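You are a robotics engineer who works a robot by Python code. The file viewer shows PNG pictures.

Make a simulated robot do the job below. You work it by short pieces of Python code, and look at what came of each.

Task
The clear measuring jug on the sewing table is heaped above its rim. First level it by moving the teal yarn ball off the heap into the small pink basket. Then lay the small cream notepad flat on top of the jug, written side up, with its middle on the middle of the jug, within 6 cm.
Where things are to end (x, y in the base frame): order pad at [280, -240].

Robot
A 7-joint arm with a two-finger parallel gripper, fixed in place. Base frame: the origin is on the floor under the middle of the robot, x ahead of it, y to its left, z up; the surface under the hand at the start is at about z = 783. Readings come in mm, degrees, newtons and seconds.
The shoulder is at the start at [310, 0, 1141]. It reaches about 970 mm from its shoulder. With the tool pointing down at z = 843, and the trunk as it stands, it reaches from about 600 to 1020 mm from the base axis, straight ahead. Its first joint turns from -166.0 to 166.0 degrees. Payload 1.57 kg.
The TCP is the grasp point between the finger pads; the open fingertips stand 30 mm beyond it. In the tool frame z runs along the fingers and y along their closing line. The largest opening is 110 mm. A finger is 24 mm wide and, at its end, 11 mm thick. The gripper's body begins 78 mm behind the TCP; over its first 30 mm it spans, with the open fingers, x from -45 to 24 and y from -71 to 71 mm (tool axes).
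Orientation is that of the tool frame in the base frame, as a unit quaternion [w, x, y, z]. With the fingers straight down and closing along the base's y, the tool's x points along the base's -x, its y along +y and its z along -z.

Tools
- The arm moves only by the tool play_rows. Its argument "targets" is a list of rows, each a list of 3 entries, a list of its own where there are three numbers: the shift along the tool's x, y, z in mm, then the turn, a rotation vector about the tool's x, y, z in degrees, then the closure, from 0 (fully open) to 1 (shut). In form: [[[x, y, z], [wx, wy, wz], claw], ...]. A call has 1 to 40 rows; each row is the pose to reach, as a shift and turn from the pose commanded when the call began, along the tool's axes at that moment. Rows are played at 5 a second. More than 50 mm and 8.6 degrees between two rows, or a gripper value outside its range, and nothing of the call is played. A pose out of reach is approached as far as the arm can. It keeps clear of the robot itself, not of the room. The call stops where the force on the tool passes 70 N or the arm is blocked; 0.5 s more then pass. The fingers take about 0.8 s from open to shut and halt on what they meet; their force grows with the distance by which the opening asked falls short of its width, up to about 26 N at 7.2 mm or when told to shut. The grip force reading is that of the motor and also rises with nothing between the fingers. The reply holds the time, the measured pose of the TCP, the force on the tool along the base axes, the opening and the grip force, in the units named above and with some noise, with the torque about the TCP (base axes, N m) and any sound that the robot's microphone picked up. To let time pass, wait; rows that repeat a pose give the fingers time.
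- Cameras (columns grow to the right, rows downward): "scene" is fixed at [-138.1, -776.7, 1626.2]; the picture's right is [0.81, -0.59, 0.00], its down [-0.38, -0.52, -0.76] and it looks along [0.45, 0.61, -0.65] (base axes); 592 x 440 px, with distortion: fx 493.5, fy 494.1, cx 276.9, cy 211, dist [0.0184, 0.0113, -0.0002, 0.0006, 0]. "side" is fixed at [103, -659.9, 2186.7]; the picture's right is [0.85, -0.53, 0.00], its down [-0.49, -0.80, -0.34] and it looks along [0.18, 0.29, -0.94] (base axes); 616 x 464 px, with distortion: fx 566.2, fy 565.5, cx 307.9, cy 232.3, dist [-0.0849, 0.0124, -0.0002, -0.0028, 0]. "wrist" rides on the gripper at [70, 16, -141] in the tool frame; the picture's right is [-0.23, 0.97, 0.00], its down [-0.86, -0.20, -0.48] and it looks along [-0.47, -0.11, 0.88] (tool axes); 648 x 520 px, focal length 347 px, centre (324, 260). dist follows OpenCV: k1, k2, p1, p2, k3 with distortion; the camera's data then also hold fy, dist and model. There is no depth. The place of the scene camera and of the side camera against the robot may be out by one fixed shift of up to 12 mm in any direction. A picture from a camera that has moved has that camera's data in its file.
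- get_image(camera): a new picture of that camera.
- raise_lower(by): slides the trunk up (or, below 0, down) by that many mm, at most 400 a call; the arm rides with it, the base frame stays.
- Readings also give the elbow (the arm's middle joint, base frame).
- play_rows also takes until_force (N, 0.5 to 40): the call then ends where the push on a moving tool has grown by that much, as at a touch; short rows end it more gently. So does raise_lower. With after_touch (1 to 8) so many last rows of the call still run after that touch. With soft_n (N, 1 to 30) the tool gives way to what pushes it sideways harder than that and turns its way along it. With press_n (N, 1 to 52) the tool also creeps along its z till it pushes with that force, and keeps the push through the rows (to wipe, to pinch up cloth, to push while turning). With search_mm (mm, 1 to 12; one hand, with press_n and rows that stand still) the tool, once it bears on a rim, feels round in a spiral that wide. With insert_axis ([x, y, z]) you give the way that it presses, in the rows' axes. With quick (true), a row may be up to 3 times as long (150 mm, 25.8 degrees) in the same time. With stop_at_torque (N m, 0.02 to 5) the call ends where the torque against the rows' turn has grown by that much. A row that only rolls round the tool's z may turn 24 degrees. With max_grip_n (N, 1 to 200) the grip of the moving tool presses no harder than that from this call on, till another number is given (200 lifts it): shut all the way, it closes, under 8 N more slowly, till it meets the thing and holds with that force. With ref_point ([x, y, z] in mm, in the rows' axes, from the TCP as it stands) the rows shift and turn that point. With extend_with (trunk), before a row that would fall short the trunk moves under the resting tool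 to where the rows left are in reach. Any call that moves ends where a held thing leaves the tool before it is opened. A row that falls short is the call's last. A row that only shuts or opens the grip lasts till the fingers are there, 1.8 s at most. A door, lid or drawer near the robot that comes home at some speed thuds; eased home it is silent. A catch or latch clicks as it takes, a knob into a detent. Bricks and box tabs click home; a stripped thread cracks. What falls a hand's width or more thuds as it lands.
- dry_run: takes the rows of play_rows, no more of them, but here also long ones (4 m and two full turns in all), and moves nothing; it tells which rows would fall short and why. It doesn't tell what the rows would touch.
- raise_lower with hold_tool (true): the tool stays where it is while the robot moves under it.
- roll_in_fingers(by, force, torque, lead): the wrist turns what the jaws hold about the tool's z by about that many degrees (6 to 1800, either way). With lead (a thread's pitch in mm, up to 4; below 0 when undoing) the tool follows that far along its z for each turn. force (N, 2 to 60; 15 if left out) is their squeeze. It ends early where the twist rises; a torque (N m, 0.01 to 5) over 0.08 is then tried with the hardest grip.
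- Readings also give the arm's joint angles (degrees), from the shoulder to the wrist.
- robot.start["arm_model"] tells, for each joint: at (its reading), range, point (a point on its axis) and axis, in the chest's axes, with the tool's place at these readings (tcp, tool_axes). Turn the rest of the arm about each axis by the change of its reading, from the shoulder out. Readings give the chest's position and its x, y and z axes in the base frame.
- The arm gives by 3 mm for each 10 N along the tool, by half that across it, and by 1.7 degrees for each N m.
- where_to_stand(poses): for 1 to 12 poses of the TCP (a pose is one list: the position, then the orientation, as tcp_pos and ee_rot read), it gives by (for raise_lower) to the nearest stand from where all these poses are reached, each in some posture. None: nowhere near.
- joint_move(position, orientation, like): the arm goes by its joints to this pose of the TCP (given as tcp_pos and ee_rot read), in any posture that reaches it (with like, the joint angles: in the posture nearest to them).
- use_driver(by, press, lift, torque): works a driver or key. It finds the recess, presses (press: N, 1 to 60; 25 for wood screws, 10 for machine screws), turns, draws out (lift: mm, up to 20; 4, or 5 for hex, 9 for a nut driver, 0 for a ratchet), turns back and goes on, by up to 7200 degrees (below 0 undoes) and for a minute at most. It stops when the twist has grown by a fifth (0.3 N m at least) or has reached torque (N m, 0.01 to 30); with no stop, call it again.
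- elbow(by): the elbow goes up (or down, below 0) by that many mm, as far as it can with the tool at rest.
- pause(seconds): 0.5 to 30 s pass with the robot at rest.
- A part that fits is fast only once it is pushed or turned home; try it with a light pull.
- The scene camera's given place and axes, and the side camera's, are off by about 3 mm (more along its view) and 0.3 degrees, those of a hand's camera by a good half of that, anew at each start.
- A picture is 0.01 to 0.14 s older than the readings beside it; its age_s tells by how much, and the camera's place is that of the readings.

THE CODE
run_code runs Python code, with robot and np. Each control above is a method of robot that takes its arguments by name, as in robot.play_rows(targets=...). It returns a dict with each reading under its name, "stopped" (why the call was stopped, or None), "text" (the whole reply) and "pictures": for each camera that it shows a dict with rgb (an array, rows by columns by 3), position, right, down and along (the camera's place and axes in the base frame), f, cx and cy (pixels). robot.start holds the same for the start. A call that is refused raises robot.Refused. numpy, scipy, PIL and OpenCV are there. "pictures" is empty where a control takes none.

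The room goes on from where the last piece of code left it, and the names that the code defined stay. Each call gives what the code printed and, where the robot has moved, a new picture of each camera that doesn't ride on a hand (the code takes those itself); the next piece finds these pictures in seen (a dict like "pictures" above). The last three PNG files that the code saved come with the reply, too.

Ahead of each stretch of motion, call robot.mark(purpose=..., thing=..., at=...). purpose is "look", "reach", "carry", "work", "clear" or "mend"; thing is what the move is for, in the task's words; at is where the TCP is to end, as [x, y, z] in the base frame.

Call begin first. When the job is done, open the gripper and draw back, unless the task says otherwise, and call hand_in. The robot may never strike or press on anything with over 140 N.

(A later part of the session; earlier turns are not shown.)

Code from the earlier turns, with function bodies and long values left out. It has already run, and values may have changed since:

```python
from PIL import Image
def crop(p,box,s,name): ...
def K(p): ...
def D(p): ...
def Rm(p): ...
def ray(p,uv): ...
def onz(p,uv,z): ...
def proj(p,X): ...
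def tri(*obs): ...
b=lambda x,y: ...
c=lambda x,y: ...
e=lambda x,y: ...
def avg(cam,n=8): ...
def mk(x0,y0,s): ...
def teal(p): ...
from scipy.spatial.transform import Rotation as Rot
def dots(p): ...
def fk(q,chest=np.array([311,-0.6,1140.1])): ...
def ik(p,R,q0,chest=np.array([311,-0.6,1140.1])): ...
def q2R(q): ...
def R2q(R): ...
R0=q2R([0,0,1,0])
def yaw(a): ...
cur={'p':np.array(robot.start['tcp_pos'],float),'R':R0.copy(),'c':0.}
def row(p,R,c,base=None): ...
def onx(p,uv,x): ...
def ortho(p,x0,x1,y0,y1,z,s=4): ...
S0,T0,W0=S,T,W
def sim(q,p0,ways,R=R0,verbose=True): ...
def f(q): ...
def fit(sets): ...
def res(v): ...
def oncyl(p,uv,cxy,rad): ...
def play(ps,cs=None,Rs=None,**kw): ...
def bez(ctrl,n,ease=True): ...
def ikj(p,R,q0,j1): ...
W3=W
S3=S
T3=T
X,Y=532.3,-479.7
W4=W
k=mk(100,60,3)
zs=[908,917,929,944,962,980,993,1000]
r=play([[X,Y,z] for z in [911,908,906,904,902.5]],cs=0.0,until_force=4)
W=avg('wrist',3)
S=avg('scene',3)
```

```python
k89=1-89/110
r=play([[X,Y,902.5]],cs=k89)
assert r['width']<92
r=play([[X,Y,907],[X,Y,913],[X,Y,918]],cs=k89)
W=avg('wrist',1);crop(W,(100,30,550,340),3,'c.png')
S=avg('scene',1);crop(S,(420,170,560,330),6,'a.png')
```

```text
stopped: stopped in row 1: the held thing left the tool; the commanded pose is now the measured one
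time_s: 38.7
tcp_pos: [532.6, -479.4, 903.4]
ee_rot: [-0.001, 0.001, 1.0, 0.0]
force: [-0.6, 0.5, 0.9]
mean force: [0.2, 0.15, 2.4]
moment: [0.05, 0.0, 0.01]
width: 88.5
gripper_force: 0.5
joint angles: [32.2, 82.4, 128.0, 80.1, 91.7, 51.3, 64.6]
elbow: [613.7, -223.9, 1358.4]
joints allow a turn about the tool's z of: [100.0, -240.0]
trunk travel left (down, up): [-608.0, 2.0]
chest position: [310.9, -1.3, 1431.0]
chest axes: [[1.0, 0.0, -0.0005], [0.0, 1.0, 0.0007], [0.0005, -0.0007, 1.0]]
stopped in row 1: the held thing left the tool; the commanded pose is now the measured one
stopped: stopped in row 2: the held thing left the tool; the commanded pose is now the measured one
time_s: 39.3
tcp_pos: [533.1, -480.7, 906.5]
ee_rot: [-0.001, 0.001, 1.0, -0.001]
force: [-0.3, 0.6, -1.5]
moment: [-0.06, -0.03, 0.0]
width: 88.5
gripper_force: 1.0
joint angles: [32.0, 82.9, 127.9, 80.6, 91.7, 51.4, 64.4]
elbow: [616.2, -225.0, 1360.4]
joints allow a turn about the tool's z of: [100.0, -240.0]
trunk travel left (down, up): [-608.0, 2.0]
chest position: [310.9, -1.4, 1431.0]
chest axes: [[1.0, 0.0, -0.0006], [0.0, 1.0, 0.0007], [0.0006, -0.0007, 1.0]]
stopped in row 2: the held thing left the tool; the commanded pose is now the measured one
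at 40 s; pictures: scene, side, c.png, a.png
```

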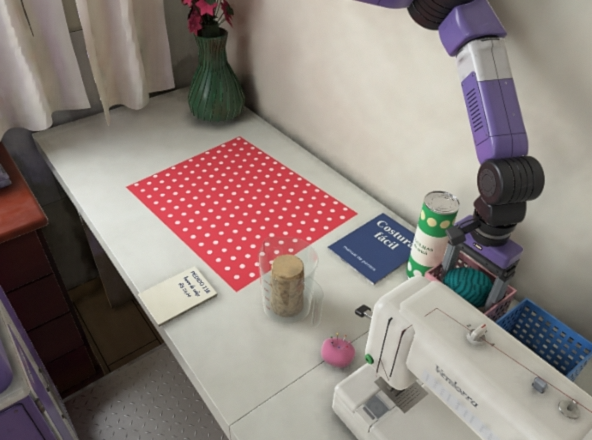

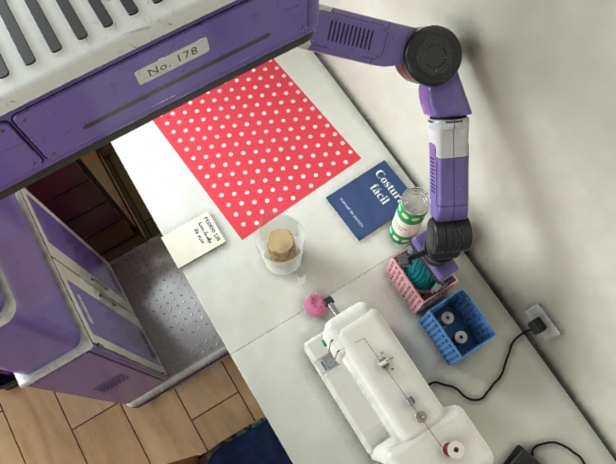

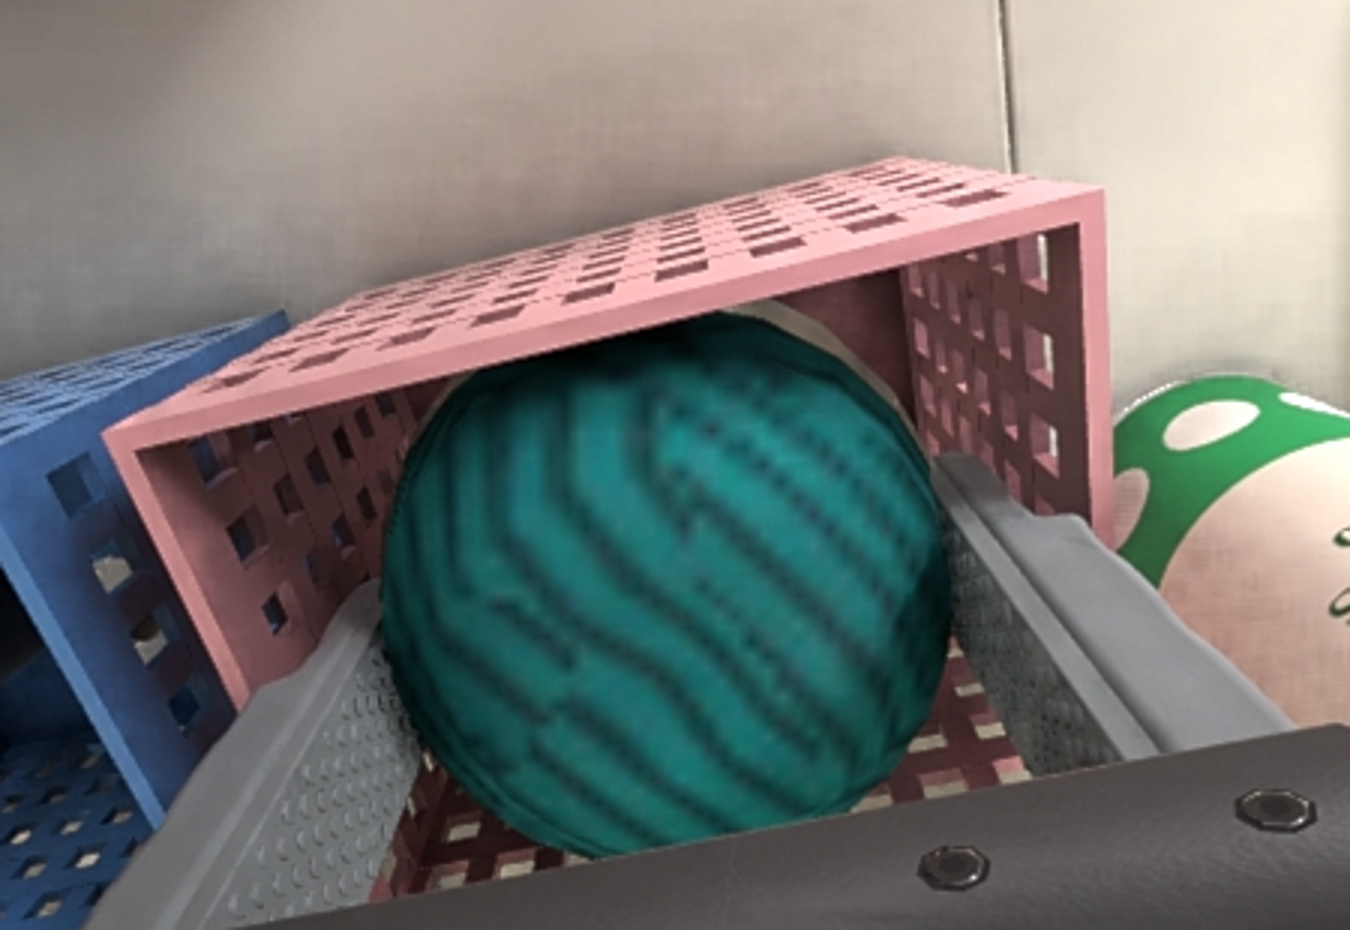

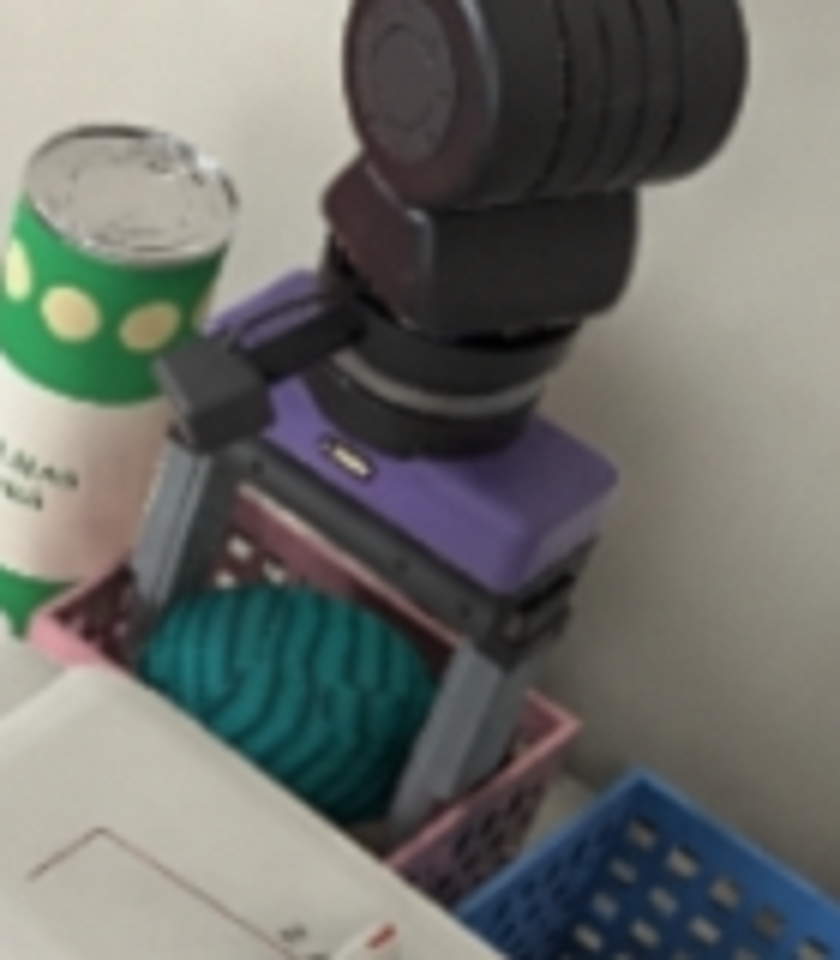

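```python
r=play([[532.8,-480.2,z] for z in [911,915.5,918]],cs=k89,Rs=[R0]*3)
if r['tcp_pos'][2]>914:
    r=play([cur['p']],cs=1-97.5/110)
W=avg('wrist',1);crop(W,(100,30,550,340),3,'c.png')
S=avg('scene',1);crop(S,(420,170,560,330),6,'a.png')
```

```text
stopped: None
time_s: 40.6
tcp_pos: [532.6, -479.9, 917.1]
ee_rot: [-0.001, 0.001, 1.0, -0.001]
force: [0.4, 0.4, 0.2]
moment: [-0.02, 0.02, -0.01]
width: 88.0
gripper_force: 0.0
joint angles: [31.5, 84.1, 127.4, 82.1, 91.4, 52.0, 64.0]
elbow: [615.0, -222.8, 1370.0]
joints allow a turn about the tool's z of: [100.0, -240.0]
trunk travel left (down, up): [-608.0, 2.0]
chest position: [310.9, -1.4, 1431.1]
chest axes: [[1.0, 0.0, -0.0006], [0.0, 1.0, 0.0007], [0.0006, -0.0007, 1.0]]
stopped: None
time_s: 41.1
tcp_pos: [531.7, -480.5, 918.3]
ee_rot: [-0.002, 0.001, 1.0, -0.001]
force: [0.2, 0.7, 0.2]
mean force: [0.25, 0.0, -0.12]
moment: [-0.01, 0.02, 0.01]
width: 97.1
gripper_force: 0.1
joint angles: [31.5, 84.2, 127.4, 82.2, 91.3, 52.1, 64.0]
elbow: [615.4, -223.1, 1373.7]
joints allow a turn about the tool's z of: [100.0, -240.0]
trunk travel left (down, up): [-608.0, 2.0]
chest position: [310.9, -1.4, 1431.1]
chest axes: [[1.0, 0.0, -0.0006], [0.0, 1.0, 0.0007], [0.0006, -0.0007, 1.0]]
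at 41 s; pictures: scene, side, c.png, a.png
```

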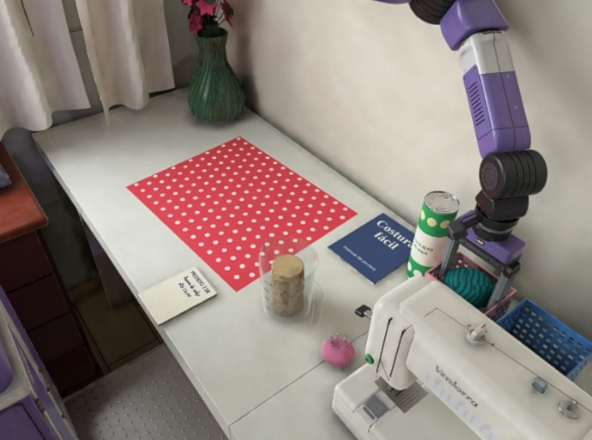

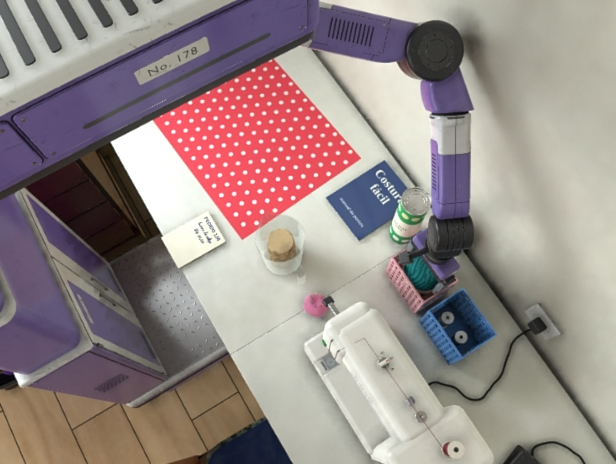

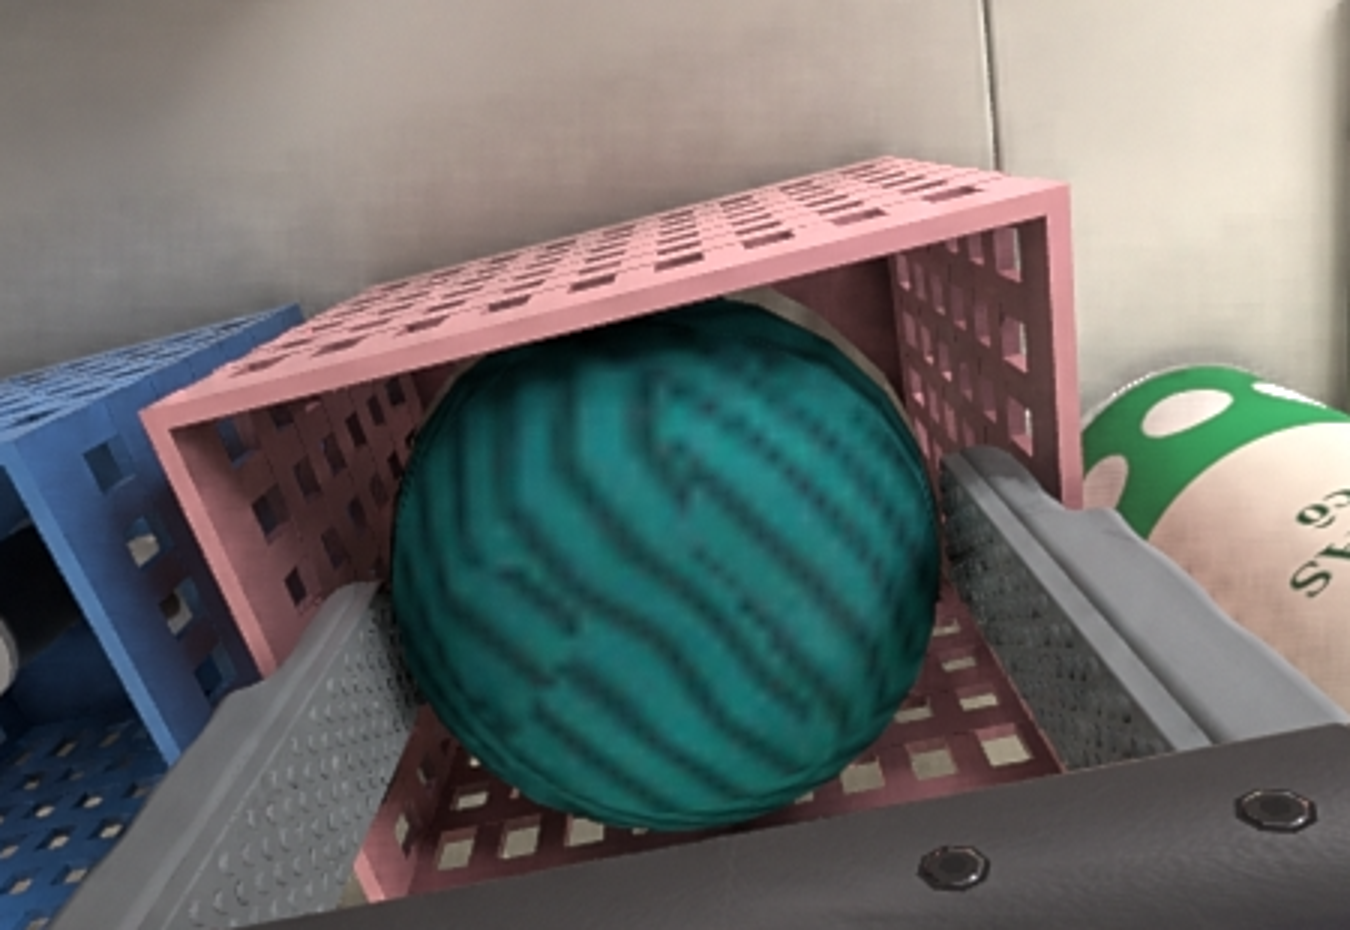

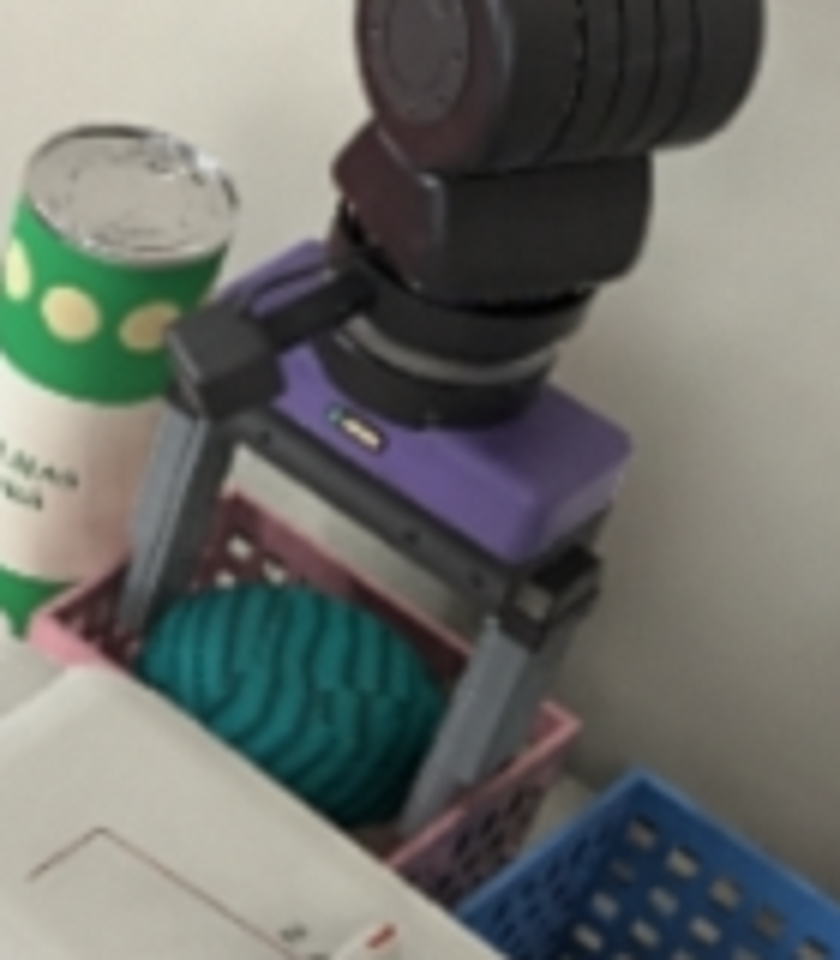

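```python
ch=np.array(r['chest position'])
def ext(q):
    # farthest x of the elbow drum
    x,Rr,pt=fk(q,ch); n=np.cross(pt[3]-pt[1],pt[5]-pt[3]); n/=np.linalg.norm(n)
    return pt[3][0]+48*np.sqrt(1-n[0]**2)+65*abs(n[0])
print('had',ext([28.4, 92.9, 123.7, 91.0, 87.0, 56.1, 62.4]))
U=np.array([520,-474,1005.])
qa,_=sim(np.array(r['joint angles']),cur['p'],[[532,-480,970],U]);print(ext(qa))
for Pp,j1 in [([104,-100,950],75),([104,-100,950],90),([120,-120,985],80),([200,-220,1010],58)]:
    qb=ikj(np.array(Pp),R0,np.array([76,58,128,141,138,94,-47.]),j1);print(Pp,qb)
    for s in np.linspace(0,1,11):
        q=qa+(qb-qa)*s;x,Rr,pt=fk(q,ch);print(x.round(0),np.degrees(Rot.from_matrix(Rr@R0.T).as_rotvec()).round(0),pt[3].round(0),round(ext(q)))
```

```text
had 696.9156463646966
[532, -480, 970] [ 30.  90. 125.  88.  89.  55.  62.] 0.0 [ 626. -217. 1407.]
[ 520. -474. 1005.] [ 29.  93. 124.  94.  88.  56.  59.] 0.0 [ 631. -211. 1434.]
696.5068408884198
[104, -100, 950] [ 75.    60.3  129.64 138.08 138.01  89.86 -44.04]
[ 520. -474. 1005.] [ 0.  0. -0.] [ 631. -211. 1434.] 697
[ 455. -451.  978.] [ 4. -1. -1.] [ 612. -236. 1412.] 678
[ 396. -423.  958.] [ 6. -3. -2.] [ 591. -259. 1390.] 657
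[ 341. -391.  942.] [ 8. -5. -3.] [ 567. -278. 1367.] 634
[ 293. -355.  931.] [ 8. -6. -3.] [ 541. -295. 1345.] 608
[ 249. -317.  924.] [ 7. -8. -4.] [ 513. -308. 1324.] 581
[ 210. -276.  921.] [ 6. -8. -4.] [ 484. -317. 1302.] 553
[ 176. -234.  922.] [ 4. -8. -4.] [ 454. -323. 1281.] 524
[ 147. -190.  928.] [ 2. -6. -3.] [ 424. -325. 1261.] 496
[ 123. -145.  937.] [ 1. -3. -2.] [ 394. -323. 1241.] 467
[ 104. -100.  950.] [-0. -0. -0.] [ 365. -317. 1222.] 440
[104, -100, 950] [ 90.    75.69 135.07 138.08 134.63  74.03 -60.61]
[ 520. -474. 1005.] [ 0.  0. -0.] [ 631. -211. 1434.] 697
[ 450. -462.  985.] [ 2. -1. -0.] [ 607. -244. 1422.] 674
[ 386. -442.  969.] [ 4. -3. -1.] [ 579. -274. 1409.] 648
[ 326. -415.  956.] [ 4. -5. -1.] [ 548. -300. 1397.] 619
[ 274. -381.  946.] [ 4. -6. -2.] [ 514. -322. 1385.] 587
[ 227. -342.  939.] [ 3. -7. -2.] [ 478. -340. 1372.] 552
[ 188. -299.  936.] [ 2. -7. -2.] [ 440. -354. 1360.] 516
[ 155. -252.  935.] [ 0. -6. -2.] [ 401. -364. 1348.] 479
[ 131. -203.  937.] [-0. -5. -2.] [ 362. -368. 1336.] 440
[ 113. -152.  942.] [-1. -3. -1.] [ 322. -368. 1324.] 402
[ 104. -100.  950.] [ 0. -0.  0.] [ 284. -364. 1312.] 364
[120, -120, 985] [ 80.    74.98 130.06 142.97 131.42  80.32 -52.13]
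[ 520. -474. 1005.] [ 0.  0. -0.] [ 631. -211. 1434.] 697
[ 453. -458.  988.] [ 3. -1. -0.] [ 611. -239. 1422.] 677
[ 392. -434.  974.] [ 5. -3. -1.] [ 588. -264. 1409.] 656
[ 337. -405.  964.] [ 6. -4. -2.] [ 563. -287. 1396.] 632
[ 288. -372.  958.] [ 6. -6. -2.] [ 535. -308. 1384.] 606
[ 245. -335.  955.] [ 5. -7. -2.] [ 506. -325. 1371.] 578
[ 208. -295.  955.] [ 4. -7. -3.] [ 475. -339. 1359.] 548
[ 177. -253.  958.] [ 2. -7. -2.] [ 443. -350. 1346.] 517
[ 152. -209.  964.] [ 1. -5. -2.] [ 411. -358. 1334.] 486
[ 133. -165.  973.] [ 0. -3. -1.] [ 378. -362. 1322.] 454
[ 120. -120.  985.] [-0. -0.  0.] [ 345. -362. 1310.] 422
[200, -220, 1010] [ 58.    87.66 129.61 142.9  124.67  69.38 -28.23]
[ 520. -474. 1005.] [ 0.  0. -0.] [ 631. -211. 1434.] 697
[ 474. -459.  996.] [ 2. -1. -0.] [ 620. -227. 1430.] 686
[ 431. -441.  989.] [ 3. -2. -1.] [ 608. -243. 1426.] 675
[ 391. -420.  985.] [ 3. -3. -1.] [ 595. -258. 1422.] 664
[ 354. -396.  982.] [ 3. -4. -1.] [ 582. -271. 1418.] 651
[ 321. -371.  982.] [ 3. -4. -1.] [ 567. -285. 1413.] 638
[ 290. -343.  983.] [ 3. -4. -1.] [ 552. -297. 1409.] 624
[ 263. -314.  987.] [ 2. -4. -1.] [ 537. -309. 1405.] 609
[ 239. -284.  993.] [ 1. -3. -1.] [ 521. -320. 1401.] 594
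[ 218. -252. 1000.] [ 0. -2. -1.] [ 504. -330. 1397.] 578
[ 200. -220. 1010.] [-0. -0.  0.] [ 487. -339. 1392.] 562
at 41 s; pictures: none, as the robot has not moved
```

```python
def lean(a): return Rot.from_euler('y',-a,degrees=True).as_matrix()@R0
PP=np.array([104,-82,885.])
up=np.array([[532.8,-480.2,924],[532.8,-480.2,936],[532.8,-480.2,950],[531,-480,964]])
seg1=bez([up[-1],[526,-479,1000],[470,-468,1005],[420,-420,1005]],5,ease=False)
seg2=bez([seg1[-1],[330,-335,1005],[150,-125,1010],[104,-82,985],PP],16,ease=False)
ps=np.vstack([up,seg1,seg2[:-1],[(seg2[-2]*0.35+PP*0.65)],[PP]])
n=len(ps)
ls=np.interp(np.arange(n),[0,2,7,10,n-5,n],[0,0,11,11,0,0])
q=np.array(r['joint angles'])
for p,l in zip(ps,ls):
    q,er=ik(p,lean(l),q,ch);print(p.round(0),round(l),q.round(0),round(er,1),fk(q,ch)[2][3].round(0),round(ext(q)))
print(np.linalg.norm(np.diff(ps,axis=0),axis=1))
print(robot.dry_run(targets=[row(p,lean(l),0) for p,l in zip(ps,ls)])['text'])
```

```text
[ 533. -480.  924.] 0 [ 31.  85. 127.  83.  91.  52.  64.] 0.0 [ 617. -223. 1374.] 680
[ 533. -480.  936.] 0 [ 31.  86. 127.  84.  91.  53.  63.] 0.0 [ 620. -222. 1383.] 683
[ 533. -480.  950.] 0 [ 30.  87. 126.  86.  90.  54.  63.] 0.0 [ 623. -220. 1393.] 686
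[ 531. -480.  964.] 2 [ 31.  90. 126.  88.  92.  55.  59.] 0.0 [ 622. -223. 1407.] 687
[ 516. -476.  987.] 4 [ 32.  93. 126.  93.  93.  56.  53.] 0.0 [ 619. -228. 1429.] 686
[ 491. -467.  998.] 7 [ 34.  95. 126.  99.  96.  58.  46.] 0.0 [ 612. -237. 1442.] 681
[ 466. -454. 1003.] 9 [ 36.  96. 127. 104. 100.  60.  38.] 0.0 [ 604. -247. 1449.] 674
[ 442. -439. 1005.] 11 [ 38.  96. 127. 108. 103.  62.  30.] 0.0 [ 594. -258. 1452.] 666
[ 420. -420. 1005.] 11 [ 38.  96. 127. 113. 105.  63.  25.] 0.0 [ 591. -261. 1452.] 663
[ 397. -397. 1005.] 11 [ 39.  96. 128. 117. 108.  64.  19.] 0.0 [ 588. -265. 1449.] 660
[ 374. -374. 1005.] 11 [ 40.  95. 128. 122. 110.  66.  13.] 0.0 [ 583. -271. 1444.] 655
[ 351. -350. 1005.] 10 [ 41.  94. 128. 126. 112.  68.   8.] 0.0 [ 579. -274. 1437.] 651
[ 329. -326. 1005.] 9 [ 42.  93. 128. 130. 115.  69.   2.] 0.0 [ 575. -278. 1427.] 646
[ 307. -302. 1005.] 8 [ 43.  91. 128. 133. 117.  71.  -3.] 0.0 [ 568. -284. 1415.] 639
[ 285. -278. 1004.] 7 [ 45.  89. 128. 137. 119.  73.  -8.] 0.0 [ 558. -291. 1399.] 629
[ 263. -254. 1003.] 6 [ 47.  86. 128. 139. 122.  76. -14.] 0.0 [ 546. -299. 1381.] 616
[ 241. -230. 1001.] 5 [ 50.  83. 128. 142. 124.  78. -19.] 0.0 [ 530. -307. 1360.] 600
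[ 219. -206.  998.] 4 [ 53.  79. 129. 143. 127.  81. -24.] 0.0 [ 510. -314. 1337.] 581
[ 197. -182.  994.] 3 [ 56.  75. 129. 145. 129.  84. -29.] 0.0 [ 487. -319. 1311.] 558
[ 175. -158.  989.] 2 [ 60.  71. 130. 145. 132.  87. -34.] 0.0 [ 461. -321. 1285.] 532
[ 154. -135.  980.] 1 [ 64.  67. 130. 144. 135.  90. -38.] 0.0 [ 434. -319. 1258.] 506
[ 133. -113.  967.] 0 [ 68.  62. 131. 143. 138.  91. -40.] 0.0 [ 408. -313. 1232.] 481
[116. -95. 947.] 0 [ 71.  58. 132. 139. 141.  92. -42.] 0.0 [ 384. -304. 1209.] 458
[106. -84. 917.] 0 [ 73.  55. 134. 135. 144.  90. -42.] 0.0 [ 373. -294. 1193.] 448
[105. -83. 896.] 0 [ 73.  54. 136. 132. 145.  87. -41.] 0.0 [ 371. -290. 1187.] 448
[104. -82. 885.] 0 [ 73.  54. 137. 130. 146.  86. -41.] 0.0 [ 370. -287. 1184.] 447
[12.   14.   14.12 27.93 28.64 28.77 28.79 28.79 32.69 32.69 32.69 32.69
 32.69 32.69 32.69 32.69 32.69 32.69 32.68 32.67 32.63 32.5  32.43 21.19
 11.41]
every row is in reach
at 41 s; pictures: scene, side
```

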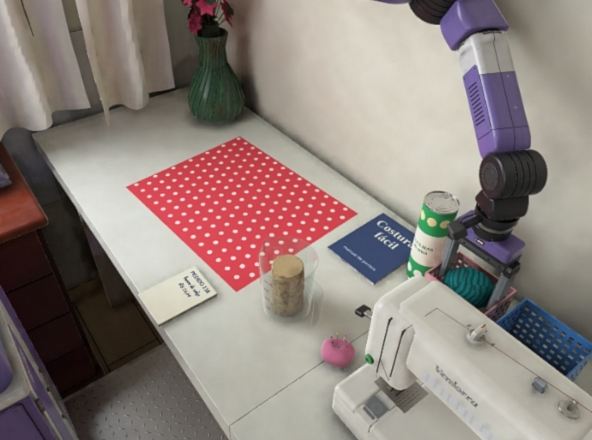

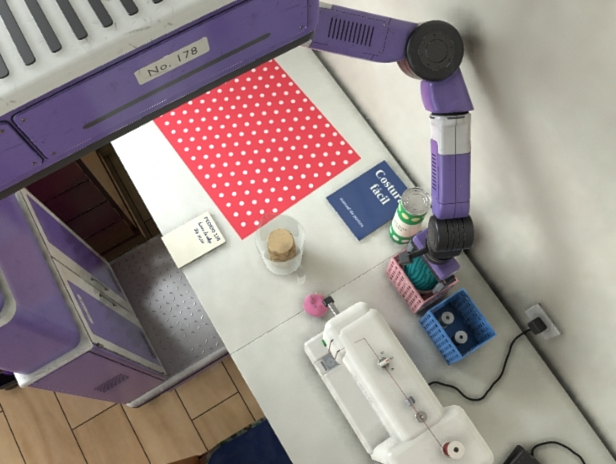

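```python
ls=ls*8/11
robot.mark(purpose='clear',thing='teal yarn ball',at=ps[3].tolist())
r=play(ps[:4],Rs=[lean(l) for l in ls[:4]])
W=avg('wrist',1);crop(W,(100,30,550,340),3,'c.png')
```

```text
stopped: None
time_s: 42.3
tcp_pos: [529.9, -480.6, 965.1]
ee_rot: [0.015, 0.0, 1.0, 0.0]
force: [0.1, 0.3, -0.4]
moment: [0.02, 0.0, -0.01]
width: 97.1
gripper_force: 0.1
joint angles: [30.9, 89.6, 126.0, 88.4, 91.2, 54.9, 59.8]
elbow: [621.0, -221.4, 1405.5]
joints allow a turn about the tool's z of: [110.0, -230.0]
trunk travel left (down, up): [-608.0, 2.0]
chest position: [310.9, -1.4, 1431.1]
chest axes: [[1.0, 0.0001, -0.0005], [-0.0001, 1.0, 0.0007], [0.0005, -0.0007, 1.0]]
at 42 s; pictures: scene, side, c.png
```

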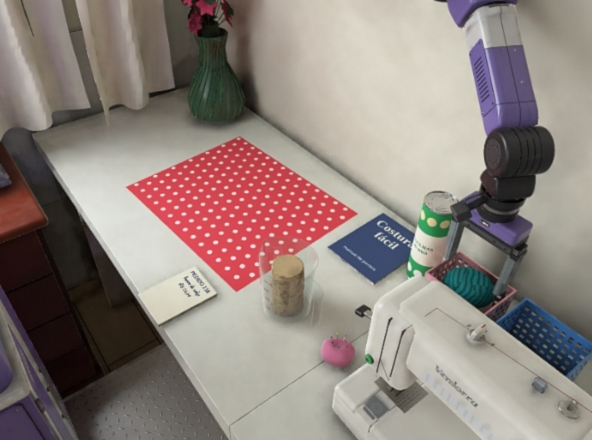

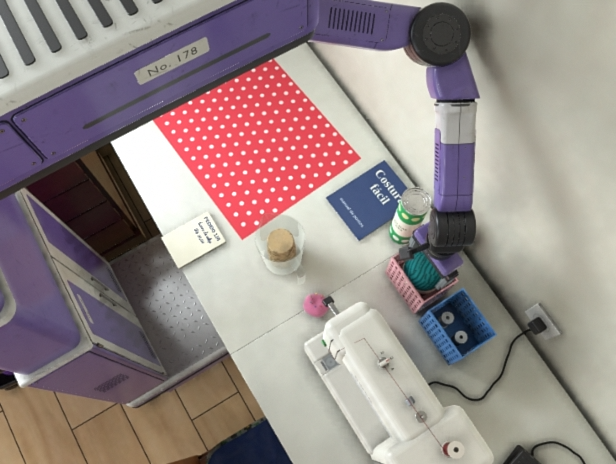

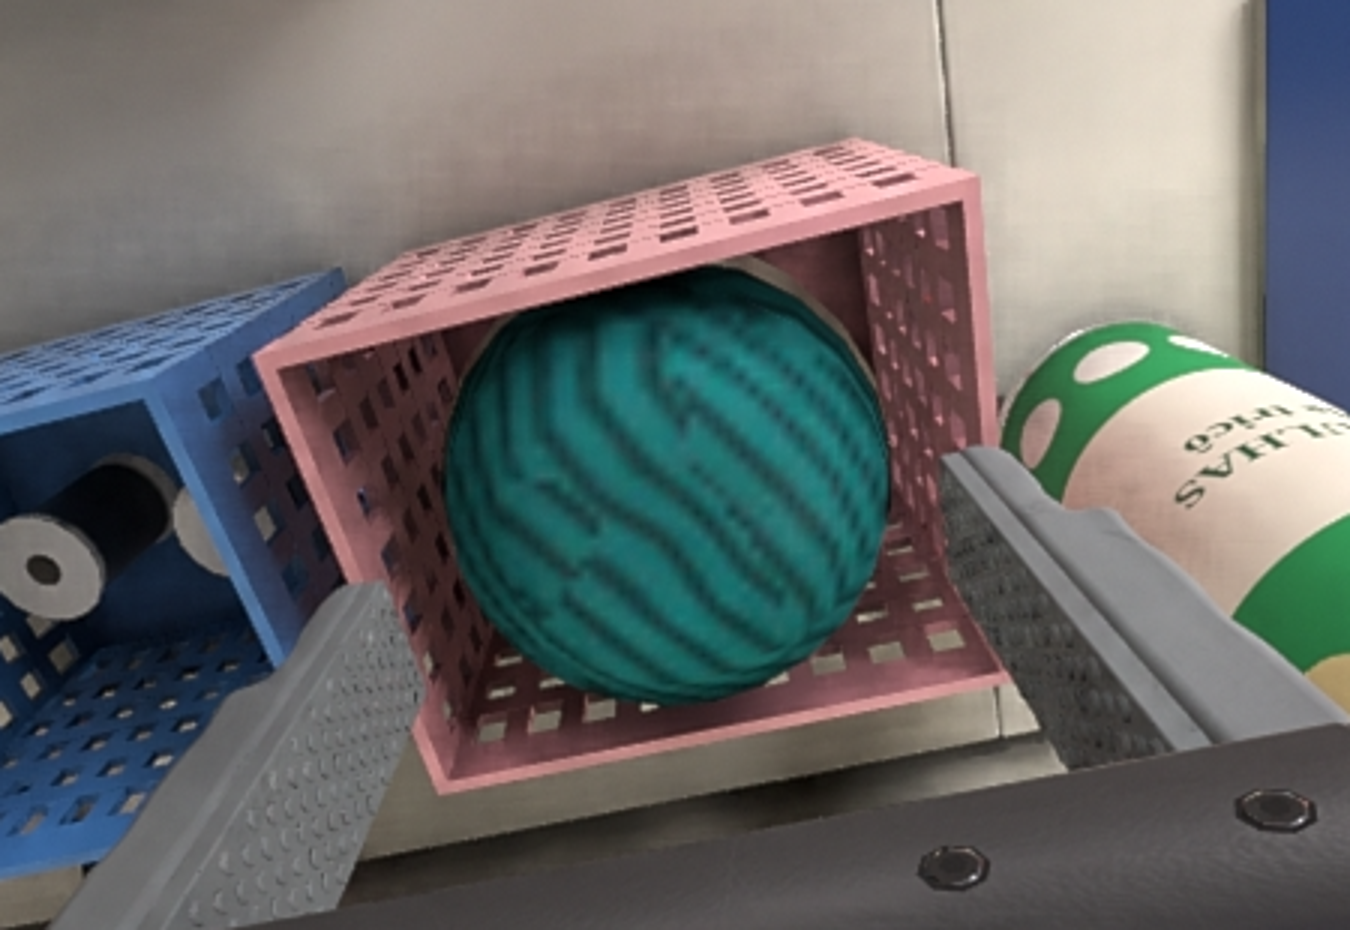

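```python
robot.mark(purpose='reach',thing='small cream notepad',at=[104,-82,815])
r=play(ps[4:],cs=0.0,Rs=[lean(l) for l in ls[4:]])
W=avg('wrist',4);W5=W;crop(W,(0,0,648,400),2,'c.png')
Image.fromarray(ortho(W,15,195,-150,-15,791,5)).save('b.png')
```

```text
stopped: None
time_s: 47.3
tcp_pos: [104.2, -81.8, 886.4]
ee_rot: [-0.001, -0.002, 1.0, 0.001]
force: [-0.6, -0.1, 0.7]
moment: [-0.02, 0.02, -0.02]
width: 110.0
gripper_force: 0.0
joint angles: [73.4, 54.2, 136.7, 130.1, 146.1, 85.6, -41.8]
elbow: [369.9, -291.1, 1183.9]
joints allow a turn about the tool's z of: [250.0, -160.0]
trunk travel left (down, up): [-608.0, 2.0]
chest position: [309.6, -1.0, 1431.3]
chest axes: [[1.0, 0.0, -0.0002], [0.0, 1.0, 0.0004], [0.0002, -0.0004, 1.0]]
at 47 s; pictures: scene, side, c.png, b.png
```

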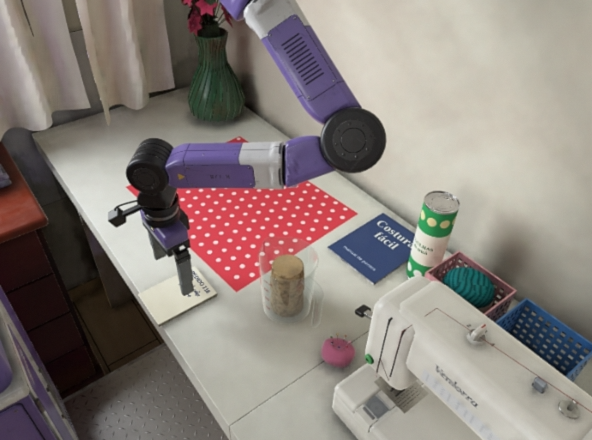

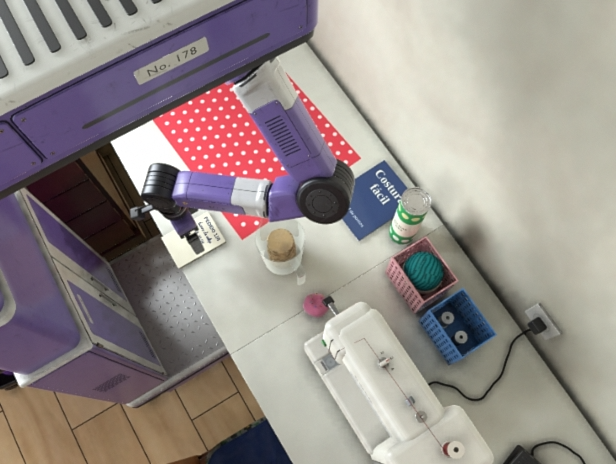

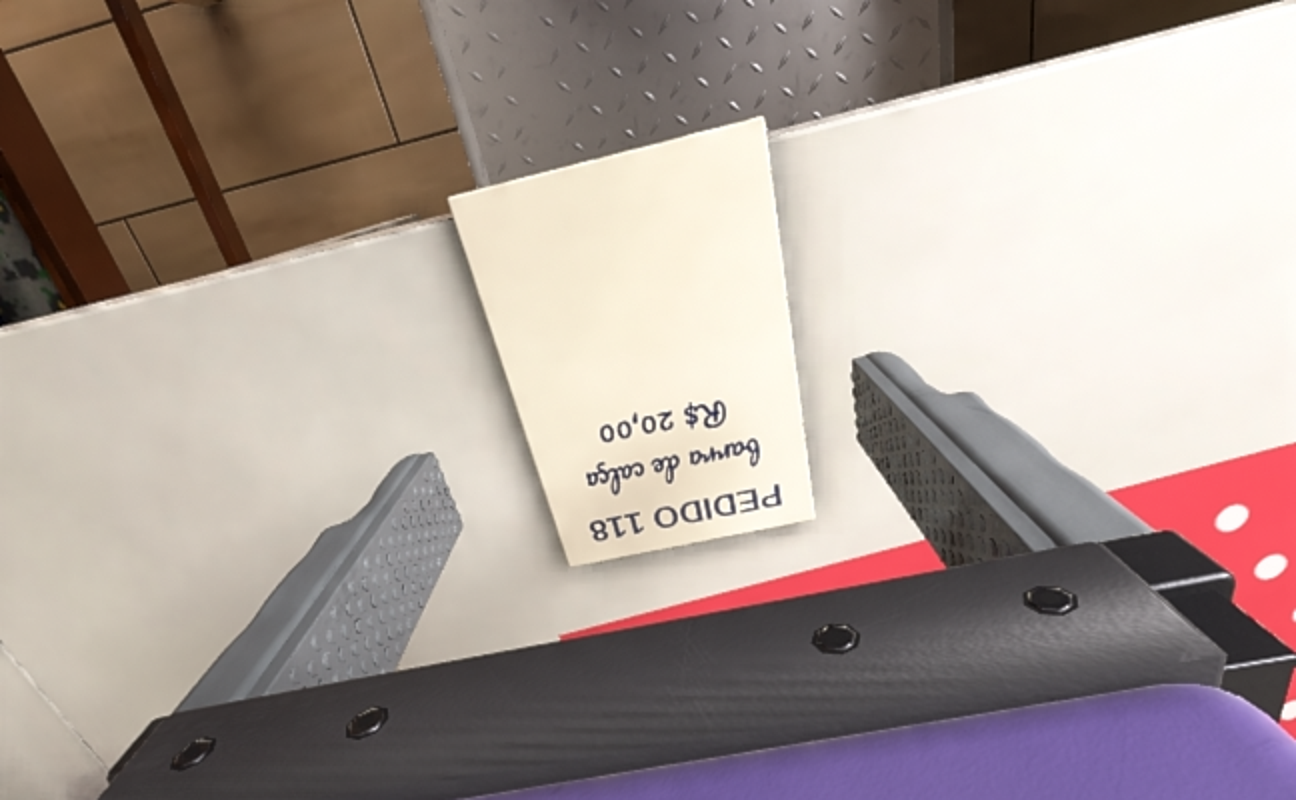

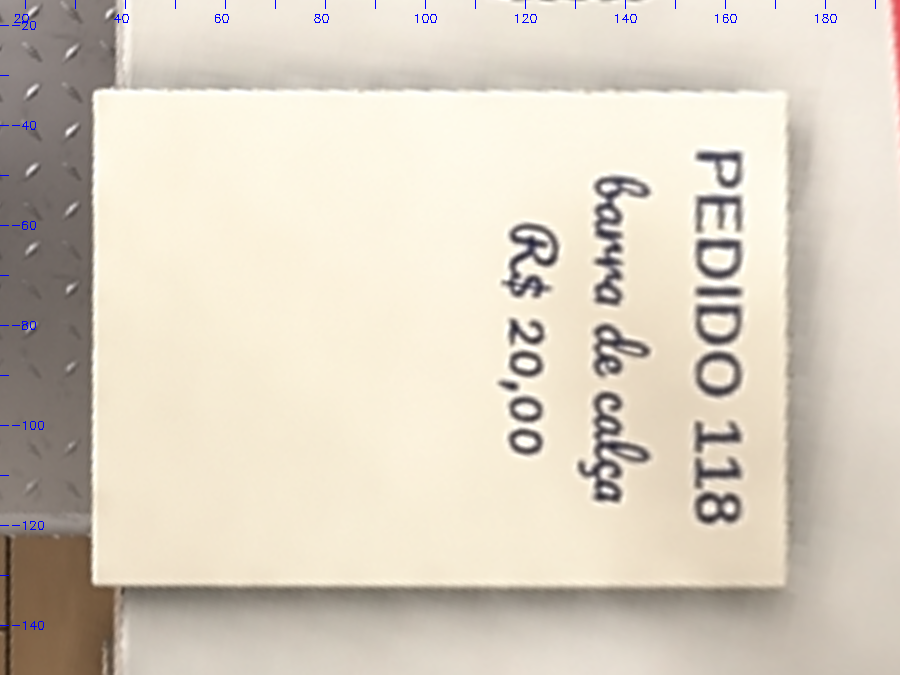

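```python
PX,PY=105,-80.3
r=play([[104.2,-81.6,879],[104.6,-80.8,866],[PX,PY,850],[PX,PY,836],[PX,PY,827]],Rs=[R0]*5)
r=play([[PX,PY,z] for z in [823,820,817.5,816,815,814,813,812,811,810]],until_force=2.5)
W=avg('wrist',2);W6=W;crop(W,(100,30,550,340),3,'c.png')
S=avg('scene',2);crop(S,(125,235,235,335),8,'a.png')
```

```text
stopped: None
time_s: 48.7
tcp_pos: [104.6, -79.6, 826.8]
ee_rot: [-0.001, -0.002, 1.0, 0.001]
force: [-0.2, 0.0, -0.2]
moment: [0.02, 0.0, 0.0]
width: 110.0
gripper_force: 0.1
joint angles: [74.1, 51.6, 140.8, 120.8, 149.6, 78.2, -40.6]
elbow: [363.5, -278.7, 1176.6]
joints allow a turn about the tool's z of: [240.0, -160.0]
trunk travel left (down, up): [-608.0, 2.0]
chest position: [309.6, -1.0, 1431.1]
chest axes: [[1.0, 0.0, -0.0002], [0.0, 1.0, 0.0003], [0.0002, -0.0003, 1.0]]
stopped: stopped in row 10: the force on the tool changed by as much as was asked; the commanded pose now lies on the row's line, as far along as the tool got
time_s: 51.2
tcp_pos: [103.2, -79.2, 812.4]
ee_rot: [-0.002, -0.002, 1.0, 0.001]
force: [0.5, -0.6, 0.3]
moment: [0.02, 0.03, 0.0]
width: 110.0
gripper_force: 0.0
joint angles: [74.2, 50.7, 141.5, 118.4, 150.4, 76.5, -40.1]
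elbow: [361.1, -272.8, 1169.4]
joints allow a turn about the tool's z of: [230.0, -160.0]
trunk travel left (down, up): [-607.0, 3.0]
chest position: [309.5, -1.0, 1431.1]
chest axes: [[1.0, 0.0, -0.0002], [0.0, 1.0, 0.0003], [0.0002, -0.0003, 1.0]]
stopped in row 10: the force on the tool changed by as much as was asked; the commanded pose now lies on the row's line, as far along as the tool got
at 51 s; pictures: scene, side, c.png, a.png
```

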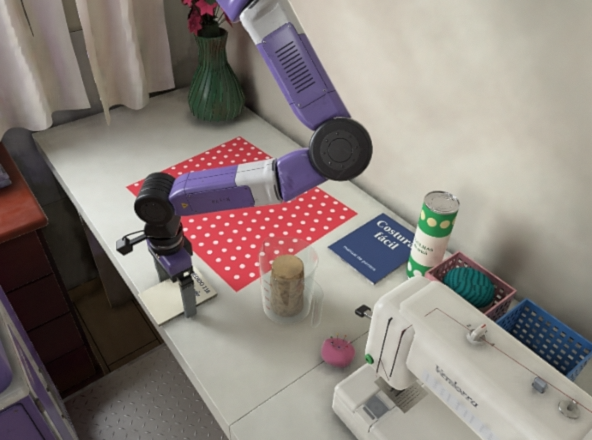

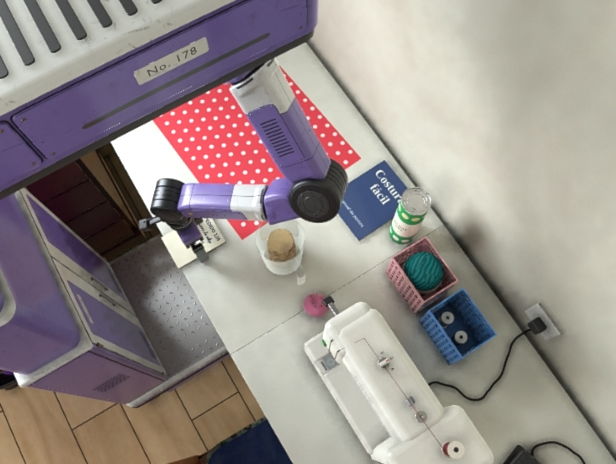

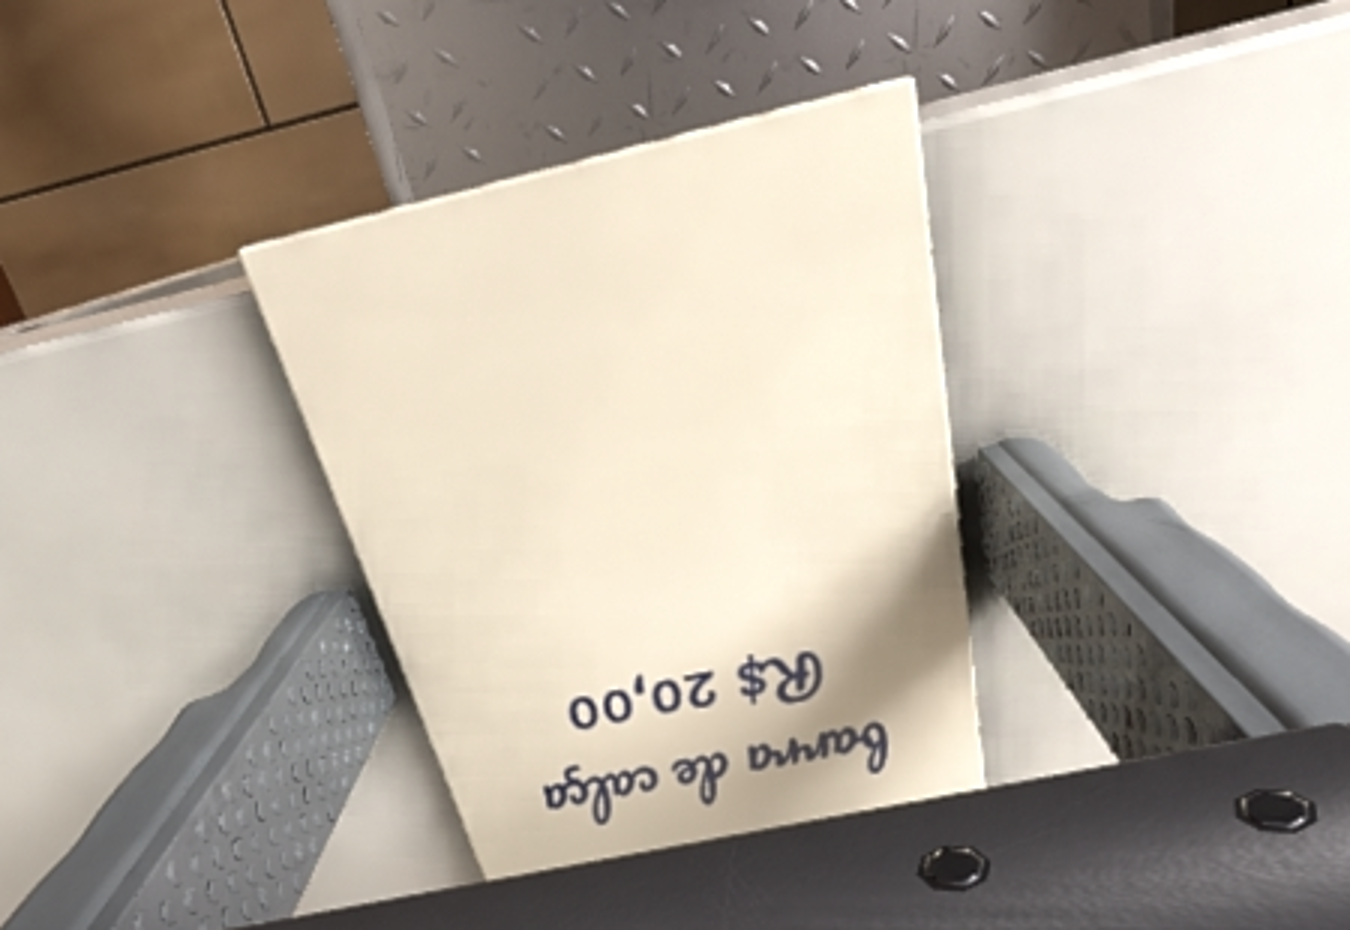

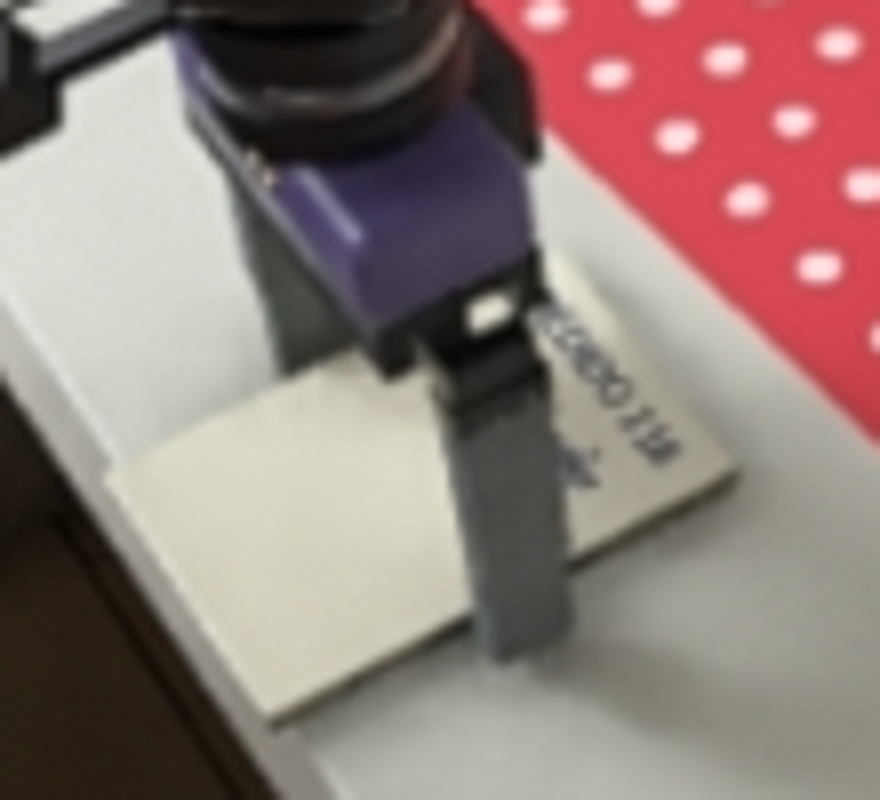

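```python
cur['p']=np.array([PX,PY,812.4]);cur['R']=R0.copy()
r=play([[PX,PY,813],[PX,PY,813]],cs=[0.05,1.0],max_grip_n=12)
W=avg('wrist',2);W7=W;crop(W,(100,30,550,340),3,'c.png')
J=np.array([281.5,-240,955.])
ps=np.vstack([[[PX,PY,818],[PX,PY,829]],bez([[PX,PY,829],[PX,PY,1000],[130,-105,1015],[265,-225,1012],J+[0,0,22]],16)])
print(np.c_[ps,np.r_[0,np.linalg.norm(np.diff(ps,axis=0),axis=1)]].round(0))
# clearance of the pad's nearest point to the jug (radius 75 with spout)
for p in ps:
    d=np.hypot(max(abs(p[0]-J[0])-70,0),max(abs(p[1]-J[1])-50,0));print(round(d-75),round(p[2]-31-925),end=' | ')
```

```text
stopped: None
time_s: 53.2
tcp_pos: [104.8, -79.9, 814.6]
ee_rot: [-0.001, -0.002, 1.0, 0.001]
force: [-0.3, -1.0, 1.5]
moment: [0.11, 0.09, 0.08]
width: 99.7
gripper_force: 10.3
joint angles: [74.0, 50.7, 141.7, 118.7, 150.5, 76.6, -40.3]
elbow: [365.1, -269.9, 1168.0]
joints allow a turn about the tool's z of: [230.0, -160.0]
trunk travel left (down, up): [-607.0, 3.0]
chest position: [309.5, -1.0, 1431.2]
chest axes: [[1.0, 0.0, -0.0002], [0.0, 1.0, 0.0003], [0.0002, -0.0003, 1.0]]
[[ 105.  -80.  818.    0.]
 [ 105.  -80.  829.   11.]
 [ 105.  -80.  838.    9.]
 [ 105.  -81.  853.   14.]
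 [ 106.  -81.  871.   19.]
 [ 107.  -82.  894.   23.]
 [ 111.  -86.  920.   26.]
 [ 118.  -92.  947.   29.]
 [ 131. -104.  972.   31.]
 [ 151. -122.  990.   32.]
 [ 173. -143.  999.   32.]
 [ 196. -163. 1002.   31.]
 [ 218. -183. 1002.   29.]
 [ 237. -200. 1000.   26.]
 [ 254. -215.  995.   23.]
 [ 267. -227.  990.   19.]
 [ 277. -236.  983.   14.]
 [ 282. -240.  977.    9.]]
78 -138 | 78 -127 | 78 -118 | 78 -103 | 77 -85 | 75 -62 | 70 -36 | 61 -9 | 43 16 | 16 34 | -14 43 | -44 46 | -68 46 | -75 44 | -75 39 | -75 34 | -75 27 | -75 21 |
at 53 s; pictures: scene, side, c.png
```

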